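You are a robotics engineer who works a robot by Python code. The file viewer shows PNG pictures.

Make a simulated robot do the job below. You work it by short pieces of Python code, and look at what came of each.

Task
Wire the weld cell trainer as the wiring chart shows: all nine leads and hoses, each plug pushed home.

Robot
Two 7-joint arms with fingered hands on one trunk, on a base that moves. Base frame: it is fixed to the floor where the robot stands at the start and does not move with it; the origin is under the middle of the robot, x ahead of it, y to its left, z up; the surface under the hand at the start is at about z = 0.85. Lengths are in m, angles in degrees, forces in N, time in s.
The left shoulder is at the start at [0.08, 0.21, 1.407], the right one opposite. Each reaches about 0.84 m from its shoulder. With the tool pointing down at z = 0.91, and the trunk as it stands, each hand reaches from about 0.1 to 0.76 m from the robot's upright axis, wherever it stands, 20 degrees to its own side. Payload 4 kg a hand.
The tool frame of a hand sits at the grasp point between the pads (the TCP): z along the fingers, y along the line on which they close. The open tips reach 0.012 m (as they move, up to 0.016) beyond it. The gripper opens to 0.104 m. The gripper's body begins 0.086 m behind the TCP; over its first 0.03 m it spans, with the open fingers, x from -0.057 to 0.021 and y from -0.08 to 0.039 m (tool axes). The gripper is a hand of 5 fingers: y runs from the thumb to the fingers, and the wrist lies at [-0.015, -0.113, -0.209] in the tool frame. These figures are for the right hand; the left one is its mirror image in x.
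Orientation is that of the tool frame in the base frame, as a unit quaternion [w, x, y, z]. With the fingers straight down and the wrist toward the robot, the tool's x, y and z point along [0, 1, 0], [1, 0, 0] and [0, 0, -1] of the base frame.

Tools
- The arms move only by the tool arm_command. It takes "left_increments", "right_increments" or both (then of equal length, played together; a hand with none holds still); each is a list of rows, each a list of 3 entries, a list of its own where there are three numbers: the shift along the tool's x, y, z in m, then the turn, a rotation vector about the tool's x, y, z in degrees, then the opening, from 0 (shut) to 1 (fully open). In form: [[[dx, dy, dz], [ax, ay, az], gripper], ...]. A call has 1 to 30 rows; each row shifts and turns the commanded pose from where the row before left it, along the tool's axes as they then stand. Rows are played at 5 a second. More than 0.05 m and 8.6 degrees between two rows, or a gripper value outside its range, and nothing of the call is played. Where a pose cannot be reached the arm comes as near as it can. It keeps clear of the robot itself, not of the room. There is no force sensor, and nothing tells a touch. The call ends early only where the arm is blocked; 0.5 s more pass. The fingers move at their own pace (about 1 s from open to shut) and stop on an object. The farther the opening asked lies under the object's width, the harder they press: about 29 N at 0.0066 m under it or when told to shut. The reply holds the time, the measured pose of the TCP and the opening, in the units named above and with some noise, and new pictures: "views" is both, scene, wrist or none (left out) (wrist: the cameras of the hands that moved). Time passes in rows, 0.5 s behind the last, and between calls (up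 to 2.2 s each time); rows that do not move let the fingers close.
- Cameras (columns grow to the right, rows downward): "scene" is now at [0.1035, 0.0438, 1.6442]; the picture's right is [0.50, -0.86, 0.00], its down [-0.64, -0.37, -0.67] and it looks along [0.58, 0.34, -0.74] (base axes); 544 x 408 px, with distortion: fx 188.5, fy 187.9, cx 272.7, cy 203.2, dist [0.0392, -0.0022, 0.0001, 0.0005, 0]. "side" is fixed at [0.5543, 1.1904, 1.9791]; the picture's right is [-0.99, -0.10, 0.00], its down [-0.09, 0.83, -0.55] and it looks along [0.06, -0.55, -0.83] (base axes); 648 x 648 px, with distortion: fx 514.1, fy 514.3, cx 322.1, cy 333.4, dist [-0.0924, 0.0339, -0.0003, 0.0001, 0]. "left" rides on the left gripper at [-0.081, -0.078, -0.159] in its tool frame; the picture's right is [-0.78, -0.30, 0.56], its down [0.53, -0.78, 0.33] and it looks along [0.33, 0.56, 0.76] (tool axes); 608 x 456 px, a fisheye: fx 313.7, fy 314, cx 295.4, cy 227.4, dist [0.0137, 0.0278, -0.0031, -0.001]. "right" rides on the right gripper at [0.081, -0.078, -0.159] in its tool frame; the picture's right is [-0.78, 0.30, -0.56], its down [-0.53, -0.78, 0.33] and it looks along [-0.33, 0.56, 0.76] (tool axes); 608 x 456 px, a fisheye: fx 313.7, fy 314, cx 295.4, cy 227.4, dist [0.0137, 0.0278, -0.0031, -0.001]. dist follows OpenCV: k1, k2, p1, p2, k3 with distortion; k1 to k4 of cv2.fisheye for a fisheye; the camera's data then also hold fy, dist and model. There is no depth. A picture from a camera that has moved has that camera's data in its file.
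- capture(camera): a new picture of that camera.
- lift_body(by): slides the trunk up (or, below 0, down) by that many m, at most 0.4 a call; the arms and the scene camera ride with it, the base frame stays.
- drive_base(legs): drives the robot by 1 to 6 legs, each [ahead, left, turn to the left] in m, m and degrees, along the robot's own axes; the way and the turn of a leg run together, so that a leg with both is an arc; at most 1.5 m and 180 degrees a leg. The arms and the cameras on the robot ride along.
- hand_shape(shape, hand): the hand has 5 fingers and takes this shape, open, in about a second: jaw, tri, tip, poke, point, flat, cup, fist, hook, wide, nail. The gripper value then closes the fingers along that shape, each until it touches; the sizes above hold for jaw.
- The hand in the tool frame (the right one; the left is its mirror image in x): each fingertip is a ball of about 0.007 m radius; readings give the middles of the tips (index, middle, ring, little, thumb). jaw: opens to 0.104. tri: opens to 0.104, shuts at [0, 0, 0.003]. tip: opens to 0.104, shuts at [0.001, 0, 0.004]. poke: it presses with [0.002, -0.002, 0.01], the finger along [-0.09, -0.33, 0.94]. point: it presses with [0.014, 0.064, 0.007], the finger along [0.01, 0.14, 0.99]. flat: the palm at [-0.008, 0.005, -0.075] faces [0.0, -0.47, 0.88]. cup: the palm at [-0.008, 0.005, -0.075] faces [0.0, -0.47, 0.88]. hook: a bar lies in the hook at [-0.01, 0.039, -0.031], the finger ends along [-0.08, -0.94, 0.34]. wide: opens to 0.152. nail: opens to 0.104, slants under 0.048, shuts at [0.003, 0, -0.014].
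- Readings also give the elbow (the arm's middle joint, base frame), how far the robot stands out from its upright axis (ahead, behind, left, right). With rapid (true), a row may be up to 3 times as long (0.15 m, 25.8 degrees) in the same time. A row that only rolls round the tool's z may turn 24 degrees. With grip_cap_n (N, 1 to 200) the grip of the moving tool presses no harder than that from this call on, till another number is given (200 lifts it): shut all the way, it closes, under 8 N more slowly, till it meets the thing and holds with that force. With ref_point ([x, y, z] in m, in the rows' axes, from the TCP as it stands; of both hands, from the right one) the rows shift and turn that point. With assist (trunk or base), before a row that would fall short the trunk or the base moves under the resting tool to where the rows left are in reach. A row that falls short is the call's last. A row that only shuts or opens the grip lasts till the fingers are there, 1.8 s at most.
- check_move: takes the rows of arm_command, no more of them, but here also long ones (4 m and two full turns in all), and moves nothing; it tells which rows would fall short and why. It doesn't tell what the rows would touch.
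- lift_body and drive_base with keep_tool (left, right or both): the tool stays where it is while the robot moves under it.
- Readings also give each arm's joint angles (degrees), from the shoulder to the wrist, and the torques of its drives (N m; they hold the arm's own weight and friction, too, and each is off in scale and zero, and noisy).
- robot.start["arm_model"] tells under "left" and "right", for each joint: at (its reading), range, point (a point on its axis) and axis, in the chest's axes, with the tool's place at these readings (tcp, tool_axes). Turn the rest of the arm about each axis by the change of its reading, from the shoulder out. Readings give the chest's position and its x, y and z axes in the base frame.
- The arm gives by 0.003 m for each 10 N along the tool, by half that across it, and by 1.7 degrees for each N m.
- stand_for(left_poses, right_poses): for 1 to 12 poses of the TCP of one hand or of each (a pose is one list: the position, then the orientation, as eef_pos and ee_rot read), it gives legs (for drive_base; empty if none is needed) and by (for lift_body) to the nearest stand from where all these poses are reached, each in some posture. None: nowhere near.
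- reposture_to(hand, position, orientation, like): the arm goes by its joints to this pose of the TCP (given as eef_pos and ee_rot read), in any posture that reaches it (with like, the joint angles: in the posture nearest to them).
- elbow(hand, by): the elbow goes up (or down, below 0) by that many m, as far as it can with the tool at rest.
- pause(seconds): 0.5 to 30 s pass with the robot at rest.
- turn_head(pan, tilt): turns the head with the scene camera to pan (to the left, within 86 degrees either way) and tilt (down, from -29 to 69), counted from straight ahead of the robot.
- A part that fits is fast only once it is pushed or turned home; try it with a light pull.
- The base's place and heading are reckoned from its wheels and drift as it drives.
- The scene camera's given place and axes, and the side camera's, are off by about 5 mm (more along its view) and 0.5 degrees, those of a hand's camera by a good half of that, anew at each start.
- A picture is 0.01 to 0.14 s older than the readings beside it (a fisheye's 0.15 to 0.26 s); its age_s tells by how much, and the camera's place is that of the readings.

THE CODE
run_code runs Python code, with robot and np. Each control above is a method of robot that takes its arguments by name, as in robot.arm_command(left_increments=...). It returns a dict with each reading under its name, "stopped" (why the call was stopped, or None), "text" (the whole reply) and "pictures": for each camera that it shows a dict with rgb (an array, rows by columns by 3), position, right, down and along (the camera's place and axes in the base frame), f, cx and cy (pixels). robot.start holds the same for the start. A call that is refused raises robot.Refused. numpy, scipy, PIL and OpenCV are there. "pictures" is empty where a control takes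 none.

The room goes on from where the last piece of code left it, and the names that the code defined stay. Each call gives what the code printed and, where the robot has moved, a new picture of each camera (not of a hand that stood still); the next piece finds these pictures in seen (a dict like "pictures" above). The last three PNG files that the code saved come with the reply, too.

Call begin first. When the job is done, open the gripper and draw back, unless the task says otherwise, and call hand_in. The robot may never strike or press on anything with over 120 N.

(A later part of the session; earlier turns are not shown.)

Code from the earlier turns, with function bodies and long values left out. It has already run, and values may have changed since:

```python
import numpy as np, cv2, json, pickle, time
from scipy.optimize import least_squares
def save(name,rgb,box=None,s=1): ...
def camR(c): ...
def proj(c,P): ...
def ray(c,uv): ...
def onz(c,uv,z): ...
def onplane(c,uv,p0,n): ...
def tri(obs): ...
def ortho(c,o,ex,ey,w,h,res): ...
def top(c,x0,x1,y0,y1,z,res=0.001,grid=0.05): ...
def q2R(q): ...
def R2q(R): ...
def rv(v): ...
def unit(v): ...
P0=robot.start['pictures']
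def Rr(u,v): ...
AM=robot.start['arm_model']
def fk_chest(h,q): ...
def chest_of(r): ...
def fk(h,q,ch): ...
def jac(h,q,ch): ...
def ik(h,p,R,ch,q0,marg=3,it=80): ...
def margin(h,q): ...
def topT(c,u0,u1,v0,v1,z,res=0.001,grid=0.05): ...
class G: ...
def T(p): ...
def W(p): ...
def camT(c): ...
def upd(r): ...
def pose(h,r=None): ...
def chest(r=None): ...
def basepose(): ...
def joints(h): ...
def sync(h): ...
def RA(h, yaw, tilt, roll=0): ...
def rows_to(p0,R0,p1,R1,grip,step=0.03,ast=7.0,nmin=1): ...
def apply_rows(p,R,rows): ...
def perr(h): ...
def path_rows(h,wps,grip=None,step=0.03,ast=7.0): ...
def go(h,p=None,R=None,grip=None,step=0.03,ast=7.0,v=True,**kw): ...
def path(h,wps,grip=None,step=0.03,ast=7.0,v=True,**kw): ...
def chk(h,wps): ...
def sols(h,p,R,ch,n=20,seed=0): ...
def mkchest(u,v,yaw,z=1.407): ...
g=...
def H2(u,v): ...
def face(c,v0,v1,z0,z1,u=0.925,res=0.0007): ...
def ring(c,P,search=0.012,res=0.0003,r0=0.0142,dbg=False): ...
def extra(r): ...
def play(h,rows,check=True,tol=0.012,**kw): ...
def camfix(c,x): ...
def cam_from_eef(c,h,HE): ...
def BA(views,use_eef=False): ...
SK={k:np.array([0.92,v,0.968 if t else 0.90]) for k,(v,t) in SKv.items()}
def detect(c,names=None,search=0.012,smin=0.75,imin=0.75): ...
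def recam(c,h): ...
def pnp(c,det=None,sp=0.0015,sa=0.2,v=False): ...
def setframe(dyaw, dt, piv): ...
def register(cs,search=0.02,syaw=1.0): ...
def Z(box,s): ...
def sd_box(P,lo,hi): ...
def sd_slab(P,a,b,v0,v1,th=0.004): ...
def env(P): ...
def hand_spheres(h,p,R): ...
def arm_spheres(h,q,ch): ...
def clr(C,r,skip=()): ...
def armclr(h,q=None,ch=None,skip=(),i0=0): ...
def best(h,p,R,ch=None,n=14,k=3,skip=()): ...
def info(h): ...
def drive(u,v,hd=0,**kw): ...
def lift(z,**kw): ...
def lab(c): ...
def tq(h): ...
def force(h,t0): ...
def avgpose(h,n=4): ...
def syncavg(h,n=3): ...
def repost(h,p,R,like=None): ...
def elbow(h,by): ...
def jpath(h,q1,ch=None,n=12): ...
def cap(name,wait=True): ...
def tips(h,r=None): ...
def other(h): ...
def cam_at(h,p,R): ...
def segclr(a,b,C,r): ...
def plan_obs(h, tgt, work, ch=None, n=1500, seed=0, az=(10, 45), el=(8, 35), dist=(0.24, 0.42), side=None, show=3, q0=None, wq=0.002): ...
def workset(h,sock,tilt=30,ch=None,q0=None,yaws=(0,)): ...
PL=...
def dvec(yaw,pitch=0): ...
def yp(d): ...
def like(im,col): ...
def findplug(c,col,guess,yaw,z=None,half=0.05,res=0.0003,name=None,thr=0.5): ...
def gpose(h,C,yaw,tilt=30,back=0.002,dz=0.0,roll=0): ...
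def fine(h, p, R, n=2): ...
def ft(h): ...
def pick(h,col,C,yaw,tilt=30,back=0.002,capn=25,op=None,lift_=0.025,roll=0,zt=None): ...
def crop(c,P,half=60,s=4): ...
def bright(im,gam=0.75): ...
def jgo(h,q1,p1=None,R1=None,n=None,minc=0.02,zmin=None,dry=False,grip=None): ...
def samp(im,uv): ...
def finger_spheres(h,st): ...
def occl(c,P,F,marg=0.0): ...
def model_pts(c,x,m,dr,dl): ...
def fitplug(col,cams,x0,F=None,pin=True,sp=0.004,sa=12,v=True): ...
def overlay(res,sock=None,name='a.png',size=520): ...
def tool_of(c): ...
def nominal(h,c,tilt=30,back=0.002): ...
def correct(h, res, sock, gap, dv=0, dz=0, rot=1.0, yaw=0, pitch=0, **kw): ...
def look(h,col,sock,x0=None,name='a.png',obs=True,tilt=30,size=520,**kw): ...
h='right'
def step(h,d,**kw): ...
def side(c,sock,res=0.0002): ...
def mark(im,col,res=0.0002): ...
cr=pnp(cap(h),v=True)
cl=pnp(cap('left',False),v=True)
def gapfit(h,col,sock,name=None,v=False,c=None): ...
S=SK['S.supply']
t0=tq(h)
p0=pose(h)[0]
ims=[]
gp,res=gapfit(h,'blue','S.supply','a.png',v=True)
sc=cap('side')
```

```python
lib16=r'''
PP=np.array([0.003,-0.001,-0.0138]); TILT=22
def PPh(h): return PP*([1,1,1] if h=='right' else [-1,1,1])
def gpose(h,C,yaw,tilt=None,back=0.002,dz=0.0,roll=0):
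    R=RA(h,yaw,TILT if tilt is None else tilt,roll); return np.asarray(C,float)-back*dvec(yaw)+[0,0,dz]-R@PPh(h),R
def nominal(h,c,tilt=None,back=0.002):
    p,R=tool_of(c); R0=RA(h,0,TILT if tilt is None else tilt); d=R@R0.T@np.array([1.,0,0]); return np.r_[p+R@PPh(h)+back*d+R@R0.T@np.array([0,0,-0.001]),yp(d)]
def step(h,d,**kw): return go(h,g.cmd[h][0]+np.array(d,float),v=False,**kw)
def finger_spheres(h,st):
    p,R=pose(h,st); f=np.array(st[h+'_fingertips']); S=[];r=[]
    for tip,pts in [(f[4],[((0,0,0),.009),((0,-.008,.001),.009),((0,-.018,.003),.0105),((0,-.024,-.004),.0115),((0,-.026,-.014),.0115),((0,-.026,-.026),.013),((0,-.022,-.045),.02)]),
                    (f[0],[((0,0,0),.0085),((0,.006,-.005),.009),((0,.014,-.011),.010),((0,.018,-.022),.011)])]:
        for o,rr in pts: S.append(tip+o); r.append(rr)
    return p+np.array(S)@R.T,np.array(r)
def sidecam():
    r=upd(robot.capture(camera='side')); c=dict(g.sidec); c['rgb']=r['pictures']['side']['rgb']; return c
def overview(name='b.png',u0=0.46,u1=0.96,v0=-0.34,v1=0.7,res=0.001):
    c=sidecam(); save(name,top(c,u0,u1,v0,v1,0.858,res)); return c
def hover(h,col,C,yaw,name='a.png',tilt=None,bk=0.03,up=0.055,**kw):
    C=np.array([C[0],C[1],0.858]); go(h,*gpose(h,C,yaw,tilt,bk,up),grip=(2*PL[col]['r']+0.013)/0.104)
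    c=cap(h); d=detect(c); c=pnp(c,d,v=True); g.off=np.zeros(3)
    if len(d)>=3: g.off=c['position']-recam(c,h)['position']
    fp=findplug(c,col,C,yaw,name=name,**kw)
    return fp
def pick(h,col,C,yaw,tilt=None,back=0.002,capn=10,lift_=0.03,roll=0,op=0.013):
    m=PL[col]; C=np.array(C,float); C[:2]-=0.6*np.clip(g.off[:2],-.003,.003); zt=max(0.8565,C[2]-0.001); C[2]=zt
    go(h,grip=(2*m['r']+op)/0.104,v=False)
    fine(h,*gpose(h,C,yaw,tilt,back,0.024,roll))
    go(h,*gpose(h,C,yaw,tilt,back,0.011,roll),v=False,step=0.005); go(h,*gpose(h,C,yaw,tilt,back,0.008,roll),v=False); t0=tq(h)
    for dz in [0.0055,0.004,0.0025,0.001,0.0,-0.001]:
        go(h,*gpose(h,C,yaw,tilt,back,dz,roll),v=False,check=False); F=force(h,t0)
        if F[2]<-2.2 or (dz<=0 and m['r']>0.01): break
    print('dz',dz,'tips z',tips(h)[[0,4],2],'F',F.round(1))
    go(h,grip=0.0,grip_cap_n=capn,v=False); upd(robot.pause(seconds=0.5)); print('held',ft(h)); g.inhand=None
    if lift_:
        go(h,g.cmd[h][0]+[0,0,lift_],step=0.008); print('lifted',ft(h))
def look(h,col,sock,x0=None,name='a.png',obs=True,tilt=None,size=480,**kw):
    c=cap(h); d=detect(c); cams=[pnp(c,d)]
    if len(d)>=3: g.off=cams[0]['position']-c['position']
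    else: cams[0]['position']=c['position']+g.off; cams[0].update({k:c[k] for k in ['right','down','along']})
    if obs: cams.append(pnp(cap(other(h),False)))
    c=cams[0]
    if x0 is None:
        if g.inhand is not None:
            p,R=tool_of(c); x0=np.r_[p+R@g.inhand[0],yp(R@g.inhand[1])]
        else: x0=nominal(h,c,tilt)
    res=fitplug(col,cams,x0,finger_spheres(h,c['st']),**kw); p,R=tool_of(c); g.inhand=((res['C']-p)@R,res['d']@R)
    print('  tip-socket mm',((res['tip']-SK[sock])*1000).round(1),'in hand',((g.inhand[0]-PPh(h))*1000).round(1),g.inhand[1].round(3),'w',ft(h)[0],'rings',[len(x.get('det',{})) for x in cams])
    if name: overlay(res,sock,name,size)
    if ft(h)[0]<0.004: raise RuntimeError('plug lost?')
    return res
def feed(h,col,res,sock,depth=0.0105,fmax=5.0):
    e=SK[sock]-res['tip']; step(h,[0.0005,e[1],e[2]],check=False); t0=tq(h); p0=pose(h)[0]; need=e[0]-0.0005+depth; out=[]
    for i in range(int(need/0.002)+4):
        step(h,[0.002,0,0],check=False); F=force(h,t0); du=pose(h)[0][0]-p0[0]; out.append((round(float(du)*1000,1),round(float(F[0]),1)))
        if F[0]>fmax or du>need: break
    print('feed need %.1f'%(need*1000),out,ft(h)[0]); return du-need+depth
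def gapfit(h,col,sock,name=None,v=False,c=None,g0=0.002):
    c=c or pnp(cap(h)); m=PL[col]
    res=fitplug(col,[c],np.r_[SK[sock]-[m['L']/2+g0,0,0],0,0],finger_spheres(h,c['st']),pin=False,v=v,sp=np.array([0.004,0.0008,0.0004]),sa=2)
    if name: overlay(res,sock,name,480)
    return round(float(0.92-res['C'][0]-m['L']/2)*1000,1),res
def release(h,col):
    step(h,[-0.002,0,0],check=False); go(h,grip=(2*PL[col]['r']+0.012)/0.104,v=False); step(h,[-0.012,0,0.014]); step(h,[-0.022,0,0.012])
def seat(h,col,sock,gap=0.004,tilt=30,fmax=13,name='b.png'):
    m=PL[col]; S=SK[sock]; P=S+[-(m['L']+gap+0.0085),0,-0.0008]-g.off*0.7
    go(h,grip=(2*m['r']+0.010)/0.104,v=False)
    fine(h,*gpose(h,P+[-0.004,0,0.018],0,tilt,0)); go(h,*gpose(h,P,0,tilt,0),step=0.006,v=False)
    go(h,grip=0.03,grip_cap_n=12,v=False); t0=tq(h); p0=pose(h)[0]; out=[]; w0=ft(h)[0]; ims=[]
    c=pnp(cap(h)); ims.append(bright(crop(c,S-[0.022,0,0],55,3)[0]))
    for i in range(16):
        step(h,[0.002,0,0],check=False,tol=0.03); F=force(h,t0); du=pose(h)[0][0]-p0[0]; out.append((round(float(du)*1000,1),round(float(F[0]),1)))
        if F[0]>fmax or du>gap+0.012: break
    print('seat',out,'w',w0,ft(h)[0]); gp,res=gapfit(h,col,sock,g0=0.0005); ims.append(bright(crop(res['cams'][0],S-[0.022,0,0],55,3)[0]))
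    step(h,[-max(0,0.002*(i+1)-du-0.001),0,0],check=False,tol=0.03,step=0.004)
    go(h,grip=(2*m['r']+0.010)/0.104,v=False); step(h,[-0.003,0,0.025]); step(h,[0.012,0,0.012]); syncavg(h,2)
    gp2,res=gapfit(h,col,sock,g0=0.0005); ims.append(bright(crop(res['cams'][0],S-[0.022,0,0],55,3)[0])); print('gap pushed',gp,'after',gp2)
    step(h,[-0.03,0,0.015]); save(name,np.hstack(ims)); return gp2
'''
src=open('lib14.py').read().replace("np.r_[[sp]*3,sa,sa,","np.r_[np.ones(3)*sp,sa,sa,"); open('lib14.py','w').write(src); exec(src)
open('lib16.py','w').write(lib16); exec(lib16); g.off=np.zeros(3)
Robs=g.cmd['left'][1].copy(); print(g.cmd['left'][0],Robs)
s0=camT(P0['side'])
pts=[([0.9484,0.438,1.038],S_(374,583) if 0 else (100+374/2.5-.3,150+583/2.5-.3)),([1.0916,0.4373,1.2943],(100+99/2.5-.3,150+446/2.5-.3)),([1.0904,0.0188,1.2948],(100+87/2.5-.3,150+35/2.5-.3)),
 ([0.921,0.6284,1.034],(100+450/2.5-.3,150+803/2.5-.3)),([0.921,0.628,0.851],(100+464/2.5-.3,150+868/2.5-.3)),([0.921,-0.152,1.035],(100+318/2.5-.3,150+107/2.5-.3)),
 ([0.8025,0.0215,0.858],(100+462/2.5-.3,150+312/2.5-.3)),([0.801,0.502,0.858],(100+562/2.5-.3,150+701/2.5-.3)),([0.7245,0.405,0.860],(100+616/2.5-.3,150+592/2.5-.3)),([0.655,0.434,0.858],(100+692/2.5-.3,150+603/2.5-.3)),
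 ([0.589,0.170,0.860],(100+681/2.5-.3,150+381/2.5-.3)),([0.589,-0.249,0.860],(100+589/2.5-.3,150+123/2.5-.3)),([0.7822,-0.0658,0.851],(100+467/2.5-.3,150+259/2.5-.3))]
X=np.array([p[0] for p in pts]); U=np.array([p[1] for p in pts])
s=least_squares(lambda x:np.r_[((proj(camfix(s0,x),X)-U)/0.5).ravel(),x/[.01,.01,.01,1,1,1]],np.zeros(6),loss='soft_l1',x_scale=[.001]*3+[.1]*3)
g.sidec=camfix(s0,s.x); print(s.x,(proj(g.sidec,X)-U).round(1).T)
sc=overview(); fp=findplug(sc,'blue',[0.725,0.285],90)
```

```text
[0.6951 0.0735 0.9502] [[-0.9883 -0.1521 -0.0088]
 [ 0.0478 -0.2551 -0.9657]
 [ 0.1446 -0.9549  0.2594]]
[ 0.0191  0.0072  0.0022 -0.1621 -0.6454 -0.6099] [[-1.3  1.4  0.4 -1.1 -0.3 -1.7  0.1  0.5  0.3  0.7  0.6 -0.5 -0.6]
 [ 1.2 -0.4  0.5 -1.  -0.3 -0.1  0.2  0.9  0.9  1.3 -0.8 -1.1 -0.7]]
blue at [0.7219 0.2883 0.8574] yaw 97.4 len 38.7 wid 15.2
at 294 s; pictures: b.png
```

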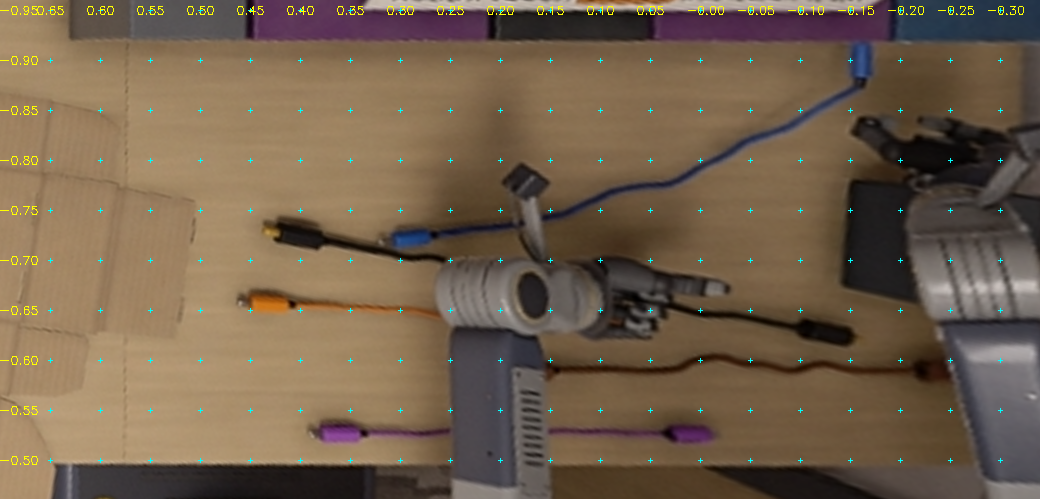

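```python
q_obs=joints('left').copy()
go('left',g.cmd['left'][0]+[0,0.08,0.06],v=False)
p,R=np.array([0.66,0.66,1.03]),RA('left',-70,10); q,e=ik('left',p,R,chest(),[15,20,43,108,16,-99,-31]); jgo('left',q,p,R,zmin=1.0)
go(h,*gpose(h,[0.78,0.1,0.97],45,22))
fp=hover(h,'blue',[0.722,0.288],97)
```

```text
way: clearance (0.096, 'boxes', 15) to other arm 0.138 lowest 1.014
left p [0.6595 0.661  1.03  ] err [-0.5  1.  -0. ] [-0.   0.   0.1] w 0.0087 q [ 18.  21.  40. 107.  16. -98. -30.] elb [0.44 0.45 1.05] clr (0.148, 'table', 23)
right p [0.7827 0.0971 0.9565] err [ 1.7 -2.5  0.4] [-0.3  0.3 -0.2] w 0.0263 q [ 41.  25. -78.  98. -11. -80.  93.] elb [ 0.42 -0.08  1.07] clr (0.163, 'table', 23)
right p [0.7274 0.2604 0.8991] err [ 1.1 -0.3 -0. ] [0.  0.4 0.1] w 0.0279 q [ 36.  33. -93.  88.  14. -48.  63.] elb [ 0.46 -0.1   1.09] clr (0.12, 'table', 12)
pnp n 13 rms 0.048 dp mm [-1.1 -0.8 -0.2] da [0.2  0.08 0.21]
blue at [0.7219 0.2897 0.8574] yaw 97.4 len 36.2 wid 16.0
at 306 s; pictures: scene, right, left, side, a.png
```

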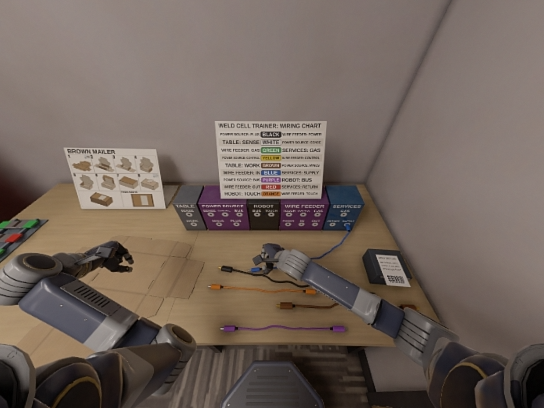

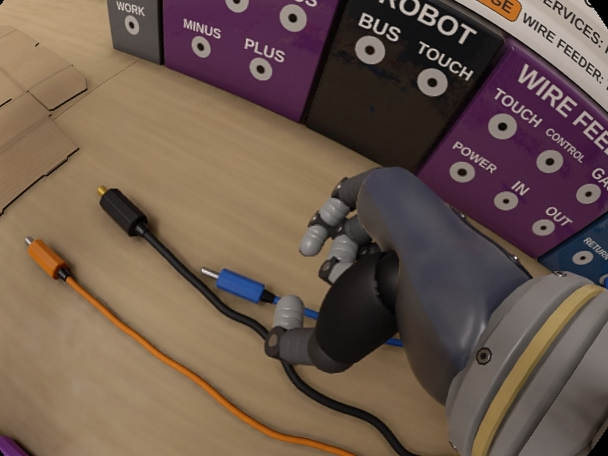

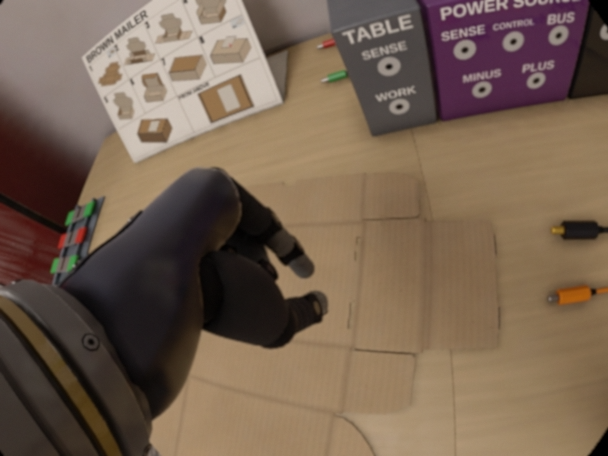

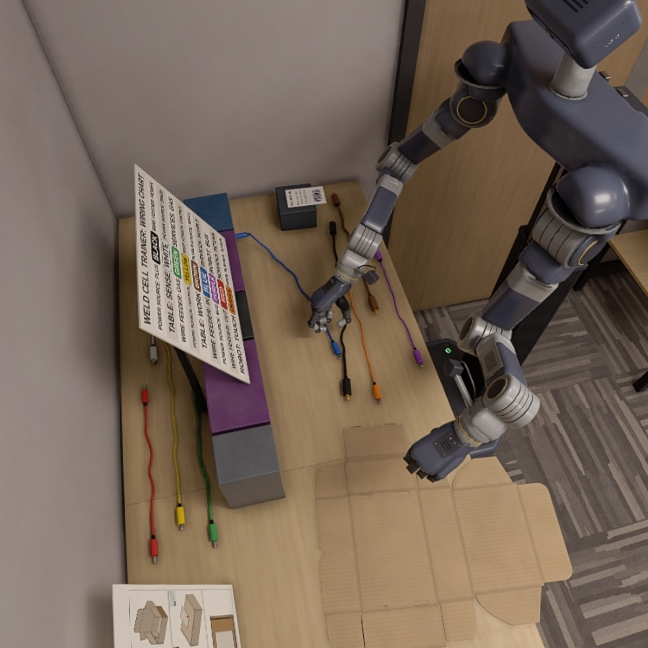

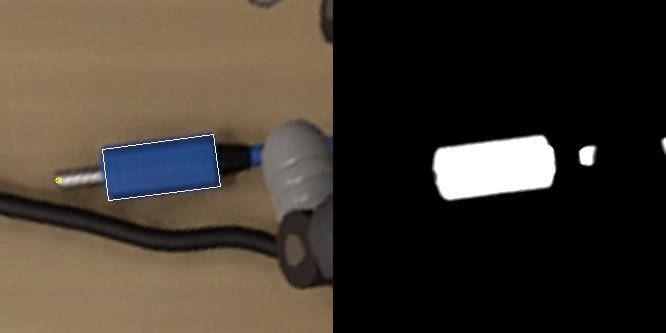

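```python
C=fp[0].copy()
fine(h,*gpose(h,[C[0],C[1],0.88],97)); go(h,*gpose(h,[C[0],C[1],0.8655],97),step=0.005); t0=tq(h)
go(h,*gpose(h,[C[0]+0.03,C[1]-0.002,0.865],92),step=0.005); print(force(h,t0))
go(h,*gpose(h,[C[0]+0.055,C[1]-0.006,0.861],85),step=0.005); print(force(h,t0))
step(h,[-0.004,0,0.03])
fp=hover(h,'blue',[C[0]+0.045,C[1]-0.005],85)
```

```text
right p [0.7229 0.2895 0.8528] err [ 0.1 -0.8  1.2] [-0.  -0.3  0. ] w 0.0279 q [ 27.  29. -89.  78.   6. -42.  69.] elb [ 0.46 -0.07  1.08] clr (0.072, 'table', 12)
right p [0.7516 0.286  0.851 ] err [-1.2 -2.2 -0.1] [-0.3 -0.  -0. ] w 0.0279 q [ 20.  31. -83.  73.   5. -43.  74.] elb [ 0.48 -0.06  1.08] clr (0.072, 'table', 12)
[ 2.591   1.5523 -1.6893]
right p [0.7788 0.2845 0.8483] err [0.9 0.5 1.2] [-0.4  0.1  0.2] w 0.0279 q [ 14.  32. -77.  68.   1. -45.  82.] elb [ 0.49 -0.04  1.09] clr (0.069, 'table', 12)
[ 0.9059 -0.5772  1.0179]
right p [0.7615 0.2561 0.8997] err [-3.9 -1.   0.6] [-0.4 -0.   0.2] w 0.0279 q [ 26.  30. -82.  83.   4. -54.  74.] elb [ 0.47 -0.07  1.08] clr (0.121, 'table', 12)
pnp n 14 rms 0.048 dp mm [-0.9  1.3 -0.8] da [ 0.15 -0.02  0.04]
blue at [0.7708 0.2923 0.8574] yaw 77.6 len 36.3 wid 16.0
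at 316 s; pictures: scene, right, side, a.png
```

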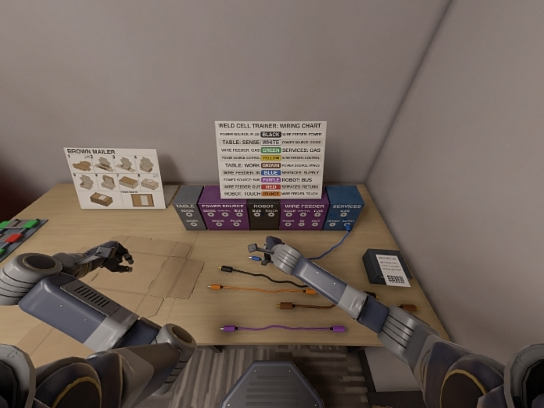

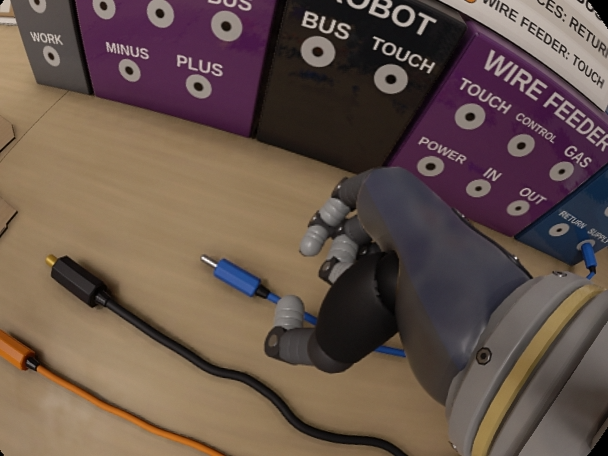

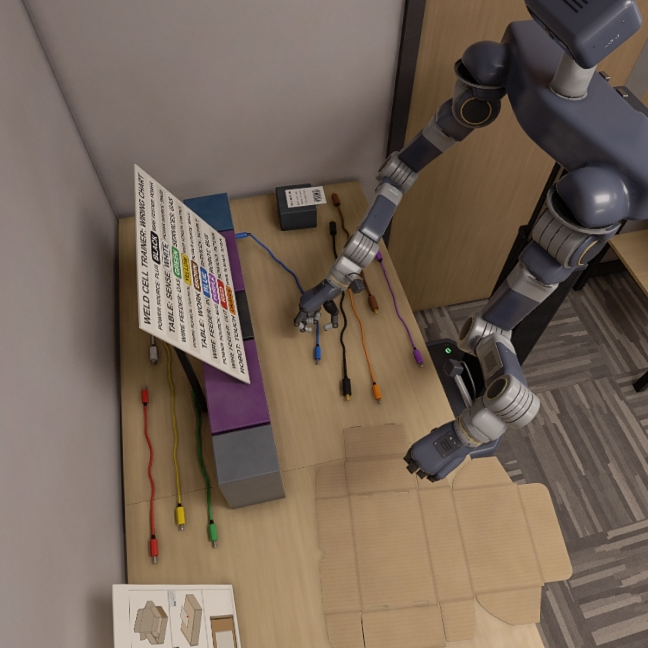

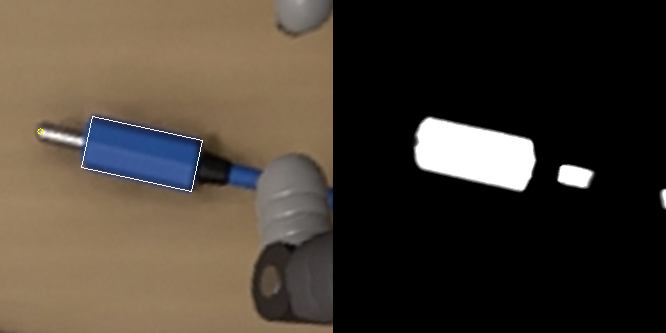

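```python
go(h,*gpose(h,[0.70,0.08,1.02],60,20))
sc=sidecam(); print(basepose())
save('a.png',bright(sc['rgb']),(400,150,648,480),3)
save('b.png',top(sc,1.0,1.3,0.1,0.85,0.858,0.0007))
for col,gs,yw in [('red',[1.213,0.675],90),('red',[1.213,0.31],-90),('yellow',[1.152,0.625],90),('green',[1.09,0.67],90)]:
    findplug(sc,col,gs,yw)
for z in [0.15,0.2,0.25,0.3]: print(z,[ (onz(sc,uv,z)[:2]-basepose()[:2]).round(3) for uv in [(470,407),(497,403),(455,372)]])
```

```text
right p [0.7001 0.0776 1.0054] err [-0.7 -1.8 -0.6] [-0.2 -0.4  0.2] w 0.0279 q [  77.   25. -106.  121.   -3.  -81.   73.] elb [ 0.35 -0.12  1.07] clr (0.146, 'rwall', 23)
[ 0.2628  0.2231 -0.0701]
red at [1.2098 0.6719 0.8574] yaw 89.1 len 39.1 wid 16.4
red at [1.2078 0.3144 0.8574] yaw -90.2 len 42.0 wid 16.9
yellow at [1.1485 0.6196 0.858 ] yaw 91.2 len 37.0 wid 19.2
green at [1.0844 0.6682 0.8574] yaw 91.1 len 38.4 wid 15.9
0.15 [array([-0.104,  0.032]), array([-0.215,  0.041]), array([-0.104, -0.129])]
0.2 [array([-0.084,  0.051]), array([-0.192,  0.06 ]), array([-0.083, -0.106])]
0.25 [array([-0.063,  0.07 ]), array([-0.168,  0.079]), array([-0.063, -0.082])]
0.3 [array([-0.043,  0.089]), array([-0.144,  0.098]), array([-0.042, -0.059])]
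at 318 s; pictures: scene, right, side, a.png, b.png
```

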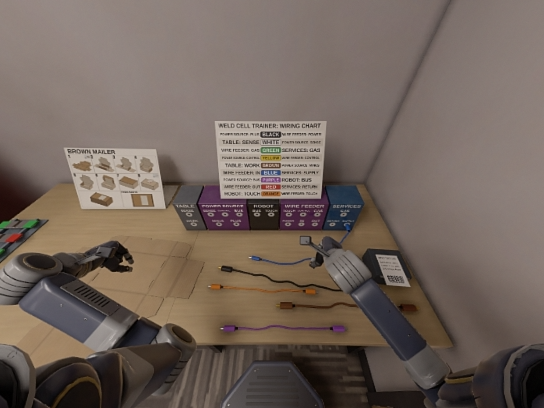

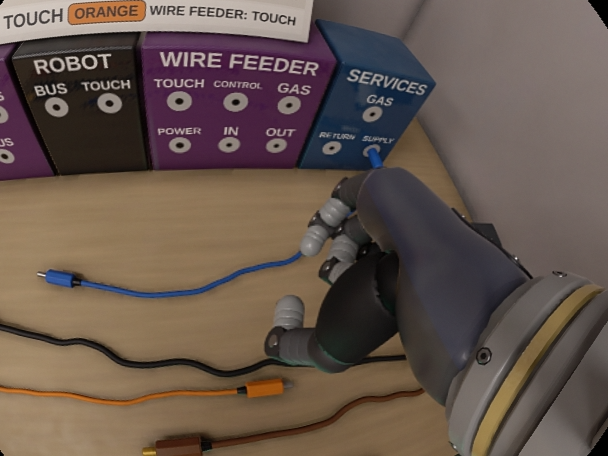

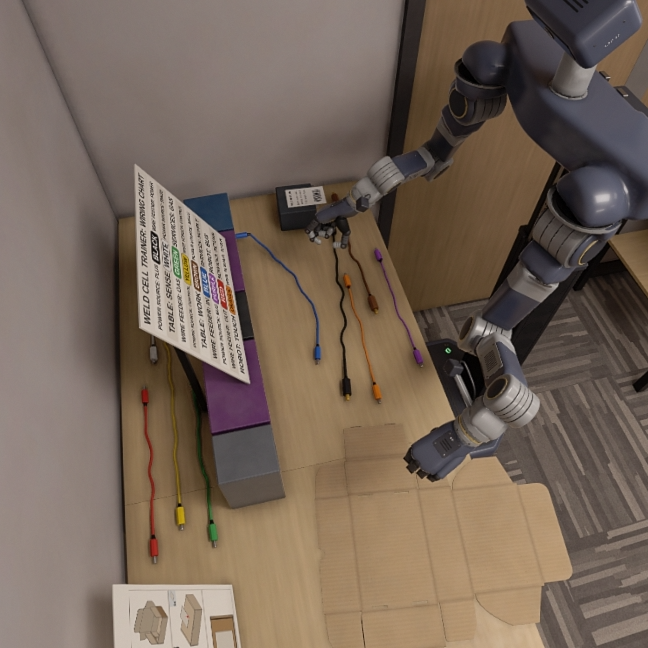

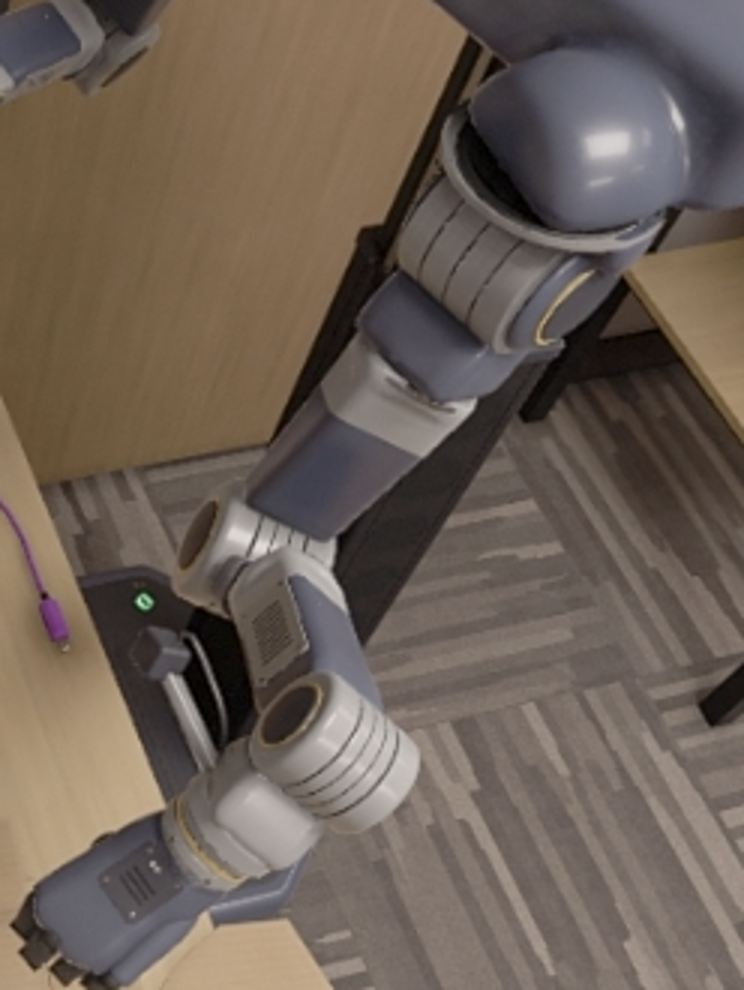

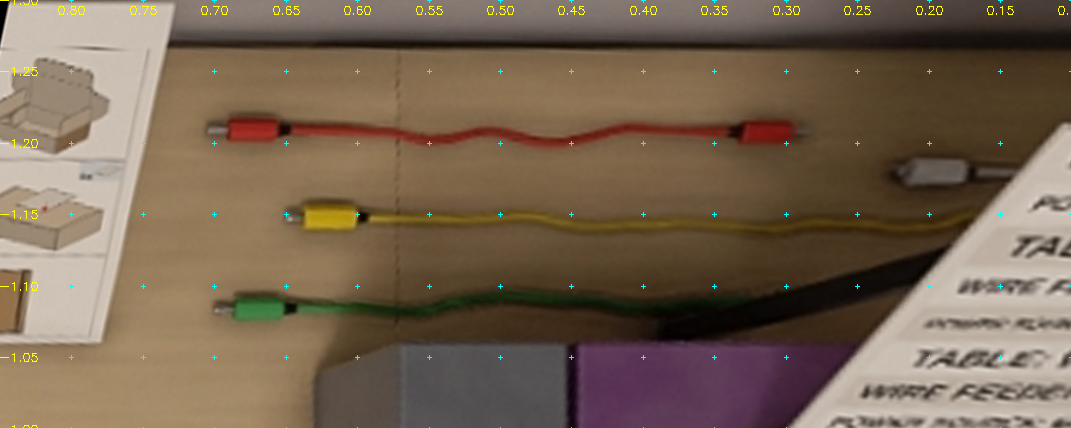

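```python
g.obst={'post':([1.02,0.36,0.85],[1.07,0.44,1.25]),'post2':([1.02,0.02,0.85],[1.07,0.10,1.25])}
def bestq(h,p,R,ch,seeds,skip=('table',)):
    b=None
    for q0 in seeds:
        q,e=ik(h,p,R,ch,q0,marg=6,it=50)
        if e>1e-3: continue
        C,r=arm_spheres(h,q,ch); c=clr(C,r,skip); 
        if b is None or c[0]>b[0][0]: b=(c,q)
    return b
seedsL=[[-10,45,0,40,0,-70,0],[10,60,-50,40,40,-70,10],[-20,50,50,40,-30,-70,-30]]
out=[]
C=[1.21,0.672,0.859]
for hd in [0,-15,-30]:
  for z in [1.24,1.32]:
    ch=mkchest(0.485,0.225,hd,z)
    for dy in [-15,0,15,30]:
      for tilt in [-10,0,10,20]:
        for roll in [0,10,20]:
            p,R=gpose('left',C,-90+dy,tilt,0,0,-roll)
            if np.linalg.norm(hand_spheres('left',p,R)[0][14]-(ch[0]+ch[1]@np.array(AM['left']['point'][1])))>0.59: continue
            b=bestq('left',p,R,ch,seedsL)
            if b: out.append((b[0],hd,z,dy,tilt,roll,b[1].round(0),hand_spheres('left',p,R)[0][14].round(2)))
out.sort(key=lambda o:-o[0][0]); print(len(out))
for o in out[:14]: print(o)
print([o for o in out if o[5]==0][:3]); print([o for o in out if o[5]==10][:3])
```

```text
30
((0.003, 'boxes', 27), -30, 1.24, 15, 0, 10, array([ 56.,  69.,  56.,  16., -39., -54., -29.]), array([1.13, 0.67, 1.07]))
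((0.001, 'boxes', 27), -30, 1.24, 0, -10, 10, array([ 53.,  67.,  53.,  20., -36., -54., -49.]), array([1.13, 0.66, 1.07]))
((-0.0, 'chart', 25), -30, 1.32, 30, -10, 0, array([ 48.,  57.,  56.,  19., -58., -32.,  -2.]), array([1.12, 0.6 , 1.05]))
((-0.004, 'boxes', 27), -30, 1.24, 30, -10, 10, array([ 64.,  65., -41.,  21.,  22., -57.,  11.]), array([1.15, 0.62, 1.07]))
((-0.004, 'chart', 24), -30, 1.24, 30, 0, 10, array([ 51.,  67.,  57.,  22., -46., -53., -12.]), array([1.13, 0.65, 1.07]))
((-0.004, 'boxes', 27), -30, 1.24, 30, 10, 10, array([ 55.,  67.,  60.,  20., -38., -54., -16.]), array([1.12, 0.68, 1.06]))
((-0.007, 'boxes', 27), -30, 1.24, 15, -10, 10, array([ 67.,  64., -41.,  23.,  31., -54.,  -9.]), array([1.14, 0.64, 1.07]))
((-0.007, 'boxes', 28), -30, 1.32, 15, -10, 0, array([ 51.,  57.,  58.,  20., -37., -32., -35.]), array([1.11, 0.63, 1.05]))
((-0.008, 'boxes', 28), -30, 1.32, 30, 0, 0, array([ 51.,  58.,  61.,  19., -42., -32., -16.]), array([1.1 , 0.63, 1.05]))
((-0.011, 'boxes', 27), -15, 1.24, -15, -10, 0, array([ 50.,  65., -39.,  16.,  59., -45., -55.]), array([1.1 , 0.69, 1.05]))
((-0.011, 'boxes', 27), -30, 1.24, 30, 20, 10, array([ 60.,  68.,  64.,  16., -31., -55., -19.]), array([1.1 , 0.7 , 1.05]))
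((-0.015, 'boxes', 26), -15, 1.24, 15, 10, 0, array([ 51.,  64., -34.,  17.,  52., -45., -19.]), array([1.09, 0.69, 1.05]))
((-0.015, 'boxes', 27), -30, 1.24, 0, 0, 0, array([ 55.,  65.,  59.,  24., -21., -55., -59.]), array([1.1 , 0.69, 1.05]))
((-0.017, 'boxes', 27), -30, 1.24, -15, -10, 0, array([ 54.,  63.,  57.,  26., -16., -57., -78.]), array([1.1 , 0.69, 1.05]))
[((-0.0, 'chart', 25), -30, 1.32, 30, -10, 0, array([ 48.,  57.,  56.,  19., -58., -32.,  -2.]), array([1.12, 0.6 , 1.05])), ((-0.007, 'boxes', 28), -30, 1.32, 15, -10, 0, array([ 51.,  57.,  58.,  20., -37., -32., -35.]), array([1.11, 0.63, 1.05])), ((-0.008, 'boxes', 28), -30, 1.32, 30, 0, 0, array([ 51.,  58.,  61.,  19., -42., -32., -16.]), array([1.1 , 0.63, 1.05]))]
[((0.003, 'boxes', 27), -30, 1.24, 15, 0, 10, array([ 56.,  69.,  56.,  16., -39., -54., -29.]), array([1.13, 0.67, 1.07])), ((0.001, 'boxes', 27), -30, 1.24, 0, -10, 10, array([ 53.,  67.,  53.,  20., -36., -54., -49.]), array([1.13, 0.66, 1.07])), ((-0.004, 'boxes', 27), -30, 1.24, 30, -10, 10, array([ 64.,  65., -41.,  21.,  22., -57.,  11.]), array([1.15, 0.62, 1.07]))]
at 318 s; pictures: none, as the robot has not moved
```

```python
go('left',[0.62,0.50,1.10],RA('left',-75,15))
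r=upd(robot.turn_head(pan=35,tilt=45)); c1=camT(r['pictures']['scene'])
go('left',[0.60,0.62,1.12],RA('left',-30,15)); c2=cap('left')
save('a.png',c1['rgb'],(0,60,400,408),3)
save('b.png',top(c1,0.2,1.35,0.3,1.9,0.853,0.0015,0.1))
```

```text
left p [0.6192 0.4977 1.1001] err [-0.8 -2.3  0.1] [-0.1 -0.2  0.3] w 0.0087 q [   2.   10.   35.  137.   21. -112.   -4.] elb [0.38 0.42 1.04] clr (0.159, 'table', 23)
left p [0.6008 0.6192 1.1189] err [ 0.8 -0.8 -1.1] [-0.6  0.   0. ] w 0.0087 q [   6.   19.   39.  136.   -8. -111.   12.] elb [0.43 0.43 1.05] clr (0.147, 'table', 23)
at 324 s; pictures: scene, left, side, a.png, b.png
```

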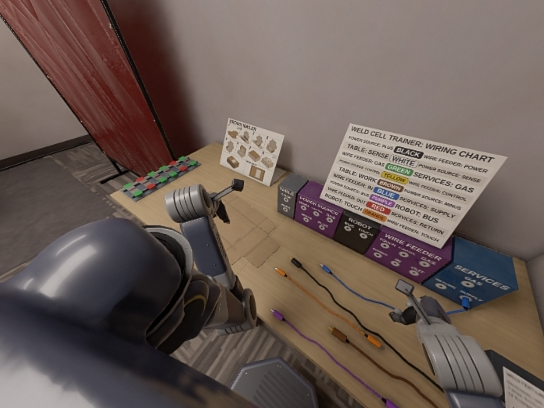

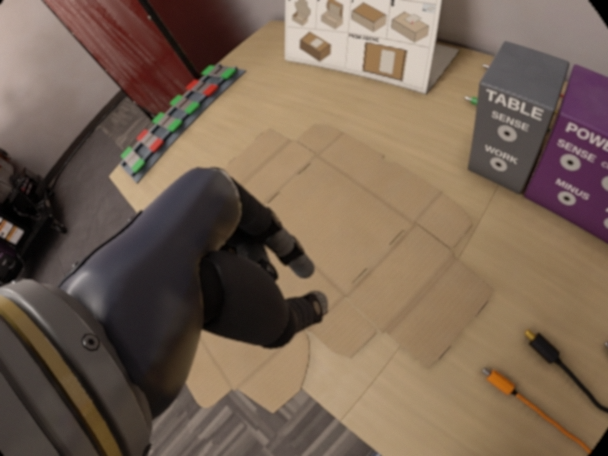

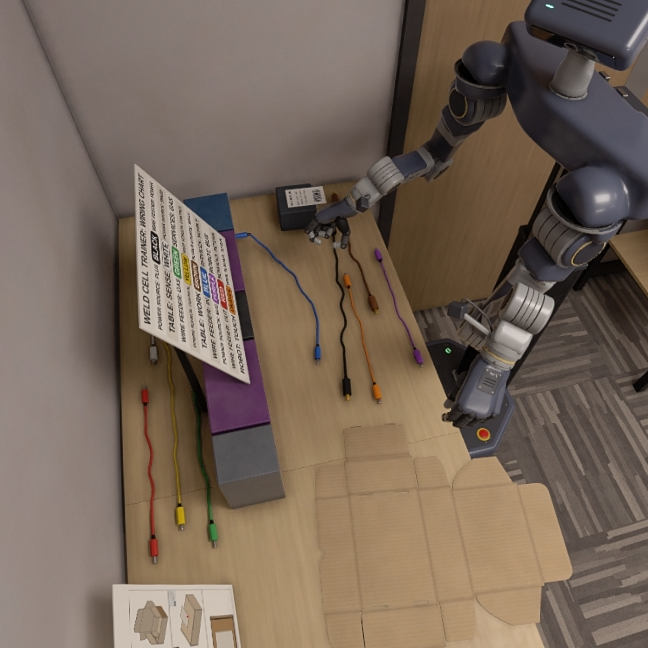

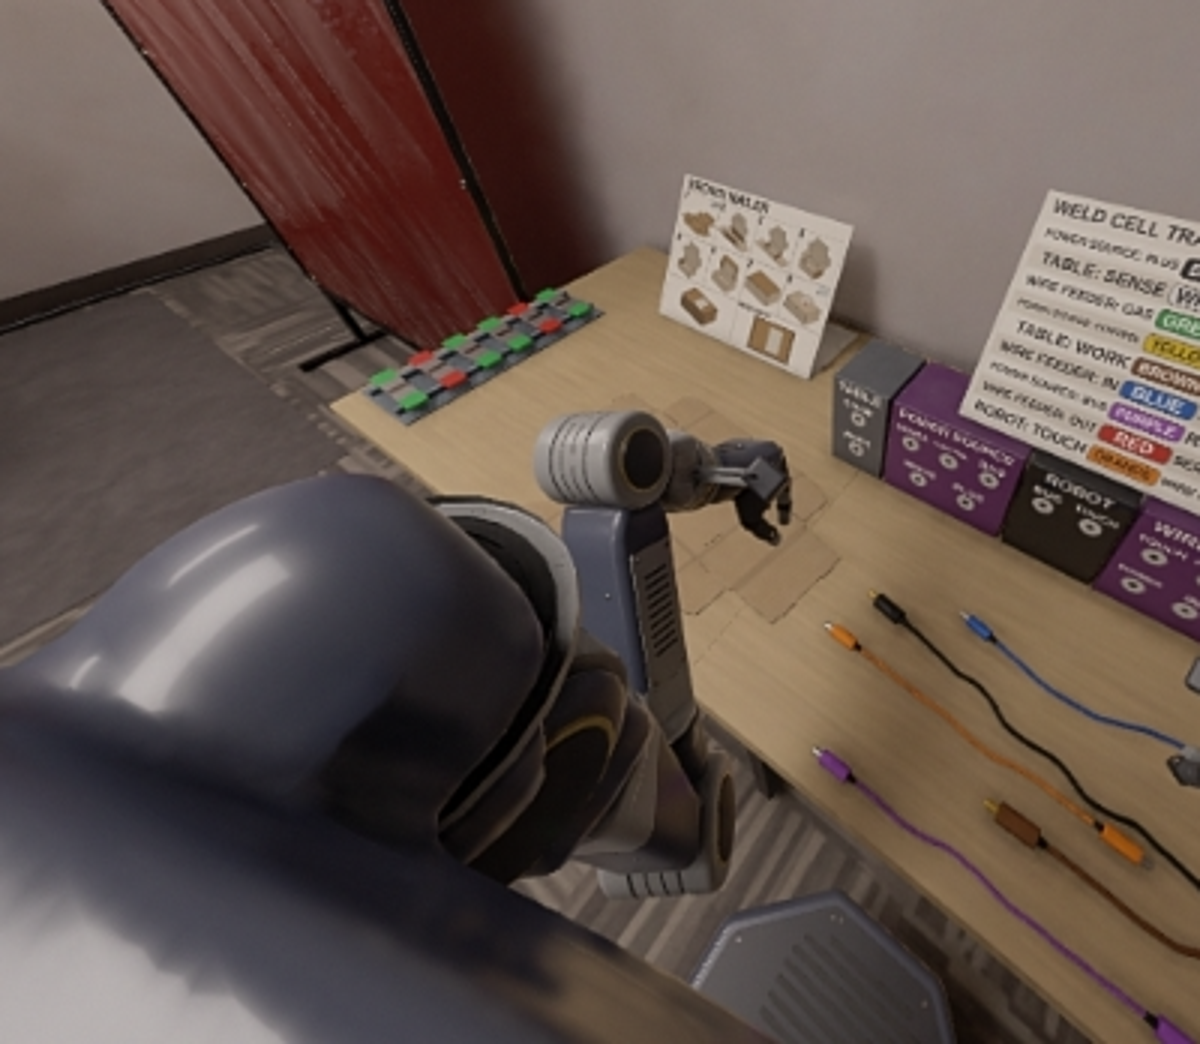

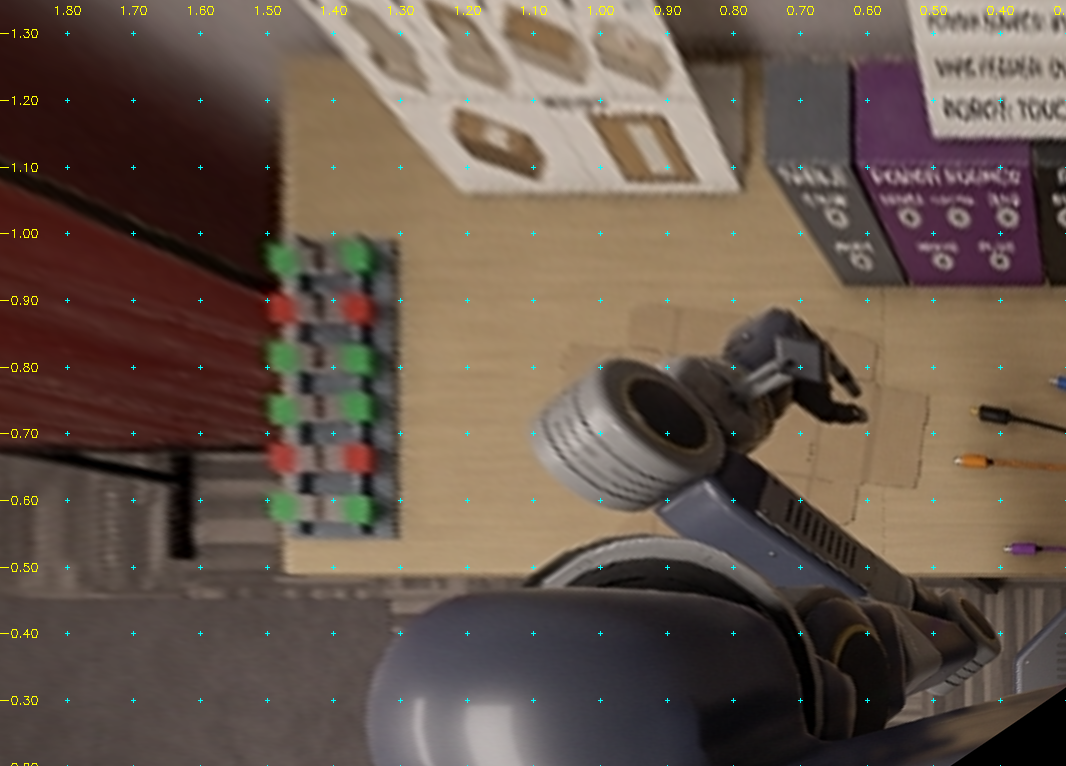

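```python
lib17=r'''
def stand_clr(u,v,hd):
    R=rv([0,0,hd]); o=np.array([u,v,0])
    col=np.array([[x,y,0] for x in np.linspace(-0.175,-0.05,6) for y in np.linspace(-0.085,0.085,7)])@R.T+o
    a=np.radians(22.5+45*np.arange(9)); oc=np.stack([np.cos(a),np.sin(a),0*a],-1)*0.295
    ba=np.vstack([oc[i]+(oc[i+1]-oc[i])*t for i in range(8) for t in np.linspace(0,1,6)])@R.T+o
    d={'table':sd_box(col,[0.485,-0.4,-1],[1.3,1.48,1]).min(),'card':min(sd_box(col,[0.345,0.72,-1],[0.5,0.935,1]).min(),sd_box(col,[0.425,0.635,-1],[0.5,0.99,1]).min()),
       'leg':min(sd_box(ba,[0.565,v0,-1],[1.25,v1,1]).min() for v0,v1 in [(-0.33,-0.26),(0.545,0.60),(1.405,1.47)]),'wall':(ba[:,1]+0.325).min(),'bench':(ba[:,0]+0.27).min() if v<0.6 else 9}
    k=min(d,key=d.get); return round(float(d[k]),3),k
def drive(u,v,hd=0,**kw):
    b=basepose(); turn_first=kw.pop('turn_first',False); legs=[]; hm=hd if turn_first else b[2]
    d=rv([0,0,-hm])@np.array([u-b[0],v-b[1],0])
    pts=[(b[0]+(u-b[0])*t,b[1]+(v-b[1])*t,hm) for t in np.linspace(0,1,25)]+[((b[0],b[1]) if turn_first else (u,v))+(b[2]+(hd-b[2])*t,) for t in np.linspace(0,1,8)]
    w=min(stand_clr(*p) for p in pts)
    if w[0]<0.012: raise RuntimeError('drive too close %s'%(w,))
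    if np.linalg.norm(d)>0.003: legs.append([float(d[0]),float(d[1]),0.])
    if abs(hd-b[2])>1.5: legs.insert(0 if turn_first else len(legs),[0.,0.,float(hd-b[2])])
    r=upd(robot.drive_base(legs=legs,**kw)); sync('left'); sync('right'); print('base',basepose(),w,extra(r))
'''
open('lib17.py','w').write(lib17); exec(lib17)
seedsR=[[10,45,0,40,0,-70,0],[-10,60,50,40,-40,-70,10],[20,50,-50,40,30,-70,30]]
st=[]
for hd in [0,15,30,45,60]:
    for v in np.arange(0.6,1.13,0.04):
        us=[u for u in np.arange(0.2,0.55,0.005) if stand_clr(u,v,hd)[0]>0.022]
        if us:
            u=max(us); sh=np.array([u,v,0])+rv([0,0,hd])@np.array([0.077,-0.212,0]); st.append((round(float(np.hypot(1.09-sh[0],0.68-sh[1])),3),round(u,3),round(v,2),hd,sh[:2].round(2)))
st.sort(key=lambda s:s[0]); 
for s in st[:10]: print(s)
out=[]
for _,u,v,hd,_ in st[:5]:
  for z in [1.2,1.28]:
    ch=mkchest(u,v,hd,z)
    for dy in [-20,-10,0,10]:
      for tilt in [-20,-10,0,10]:
        for roll in [0,4]:
            p,R=gpose('right',C,90+dy,tilt,0,0,-roll)
            if np.linalg.norm(hand_spheres('right',p,R)[0][14]-(ch[0]+ch[1]@np.array(AM['right']['point'][1])))>0.59: continue
            b=bestq('right',p,R,ch,seedsR,skip=('table','bwall'))
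            if b: out.append((b[0],u,v,hd,z,dy,tilt,roll,b[1].round(0),hand_spheres('right',p,R)[0][14].round(2)))
out.sort(key=lambda o:-o[0][0]); print(len(out))
for o in out[:10]: print(o)
```

```text
(0.553, np.float64(0.47), np.float64(1.12), 15, array([0.6 , 0.94]))
(0.554, np.float64(0.315), np.float64(0.76), 60, array([0.54, 0.72]))
(0.565, np.float64(0.435), np.float64(1.12), 30, array([0.61, 0.97]))
(0.573, np.float64(0.295), np.float64(0.72), 60, array([0.52, 0.68]))
(0.577, np.float64(0.425), np.float64(1.08), 15, array([0.55, 0.9 ]))
(0.581, np.float64(0.305), np.float64(0.76), 45, array([0.51, 0.66]))
(0.586, np.float64(0.3), np.float64(0.8), 45, array([0.5, 0.7]))
(0.594, np.float64(0.45), np.float64(1.08), 0, array([0.53, 0.87]))
(0.594, np.float64(0.295), np.float64(0.84), 45, array([0.5 , 0.74]))
(0.595, np.float64(0.38), np.float64(1.08), 30, array([0.55, 0.93]))
93
((-0.007, 'sign', 15), np.float64(0.47), np.float64(1.12), 15, 1.2, 10, -10, 0, array([ 42.,  65.,   6.,  21.,  14., -53., -50.]), array([1.1 , 0.67, 1.05]))
((-0.007, 'boxes', 14), np.float64(0.315), np.float64(0.76), 60, 1.2, 0, 0, 0, array([ 58.,  69.,  53.,  21., -37., -47., -21.]), array([1.1 , 0.65, 1.05]))
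((-0.007, 'sign', 15), np.float64(0.315), np.float64(0.76), 60, 1.2, 10, -10, 0, array([ 63.,  64.,  13.,  23.,  -8., -49., -23.]), array([1.1 , 0.67, 1.05]))
((-0.008, 'sign', 15), np.float64(0.47), np.float64(1.12), 15, 1.2, -20, -10, 0, array([ 36.,  61.,   3.,  29., -11., -52.,  -4.]), array([1.11, 0.73, 1.05]))
((-0.008, 'sign', 15), np.float64(0.435), np.float64(1.12), 30, 1.2, -20, -10, 0, array([ 54.,  64.,   9.,  24., -12., -49., -10.]), array([1.11, 0.73, 1.05]))
((-0.012, 'sign', 15), np.float64(0.47), np.float64(1.12), 15, 1.2, -20, -10, 4, array([ 36.,  56.,   3.,  35., -11., -50.,  -4.]), array([1.1 , 0.73, 1.05]))
((-0.012, 'sign', 15), np.float64(0.47), np.float64(1.12), 15, 1.2, -10, -20, 0, array([ 36.,  58.,  -1.,  33., -11., -51., -14.]), array([1.11, 0.74, 1.05]))
((-0.012, 'sign', 15), np.float64(0.47), np.float64(1.12), 15, 1.28, -20, -10, 4, array([ 37.,  58.,   2.,  18., -13., -34.,   1.]), array([1.1 , 0.73, 1.05]))
((-0.012, 'sign', 15), np.float64(0.315), np.float64(0.76), 60, 1.2, -20, -10, 4, array([ 57.,  63.,  10.,  23., -35., -51.,  26.]), array([1.1 , 0.73, 1.05]))
((-0.012, 'sign', 15), np.float64(0.435), np.float64(1.12), 30, 1.2, -20, -10, 4, array([ 54.,  59.,  10.,  31., -12., -48., -11.]), array([1.1 , 0.73, 1.05]))
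at 324 s; pictures: none, as the robot has not moved
```

```python
go('left',[0.66,0.56,1.06],RA('left',-70,10))
go(h,*gpose(h,[0.72,0.02,1.08],70,10)); upd(robot.turn_head(pan=-45,tilt=45))
drive(0.235,0.77,0); drive(0.235,0.77,50)
info('left'); info('right')
```

```text
left p [0.6597 0.5591 1.0597] err [-0.3 -0.9 -0.3] [-0.4  0.3  0.1] w 0.0087 q [   3.   12.   35.  124.   13. -101.  -10.] elb [0.39 0.42 1.04] clr (0.153, 'table', 23)
right p [0.72   0.0165 1.0674] err [-0.1 -0.7  1.5] [-0.  -0.2  0.1] w 0.0279 q [ 64.  40. -80. 121.  20. -91.  56.] elb [ 0.41 -0.17  1.11] clr (0.097, 'rwall', 23)
base [0.2339 0.7801 0.0299] (0.04, 'leg') []
base [ 0.2336  0.7736 51.1299] (0.078, 'leg') []
left p [0.2217 1.2929 1.0602] err [0. 0. 0.] [0. 0. 0.] w 0.0087 q [   3.   12.   35.  124.   13. -101.  -10.] elb [0.16 1.   1.04] clr (0.2, 'card', 23)
right p [0.6796 0.9999 1.0665] err [0. 0. 0.] [0. 0. 0.] w 0.0279 q [ 64.  40. -80. 121.  20. -92.  57.] elb [0.63 0.64 1.11] clr (0.193, 'card', 23)
at 335 s; pictures: scene, right, left, side
```

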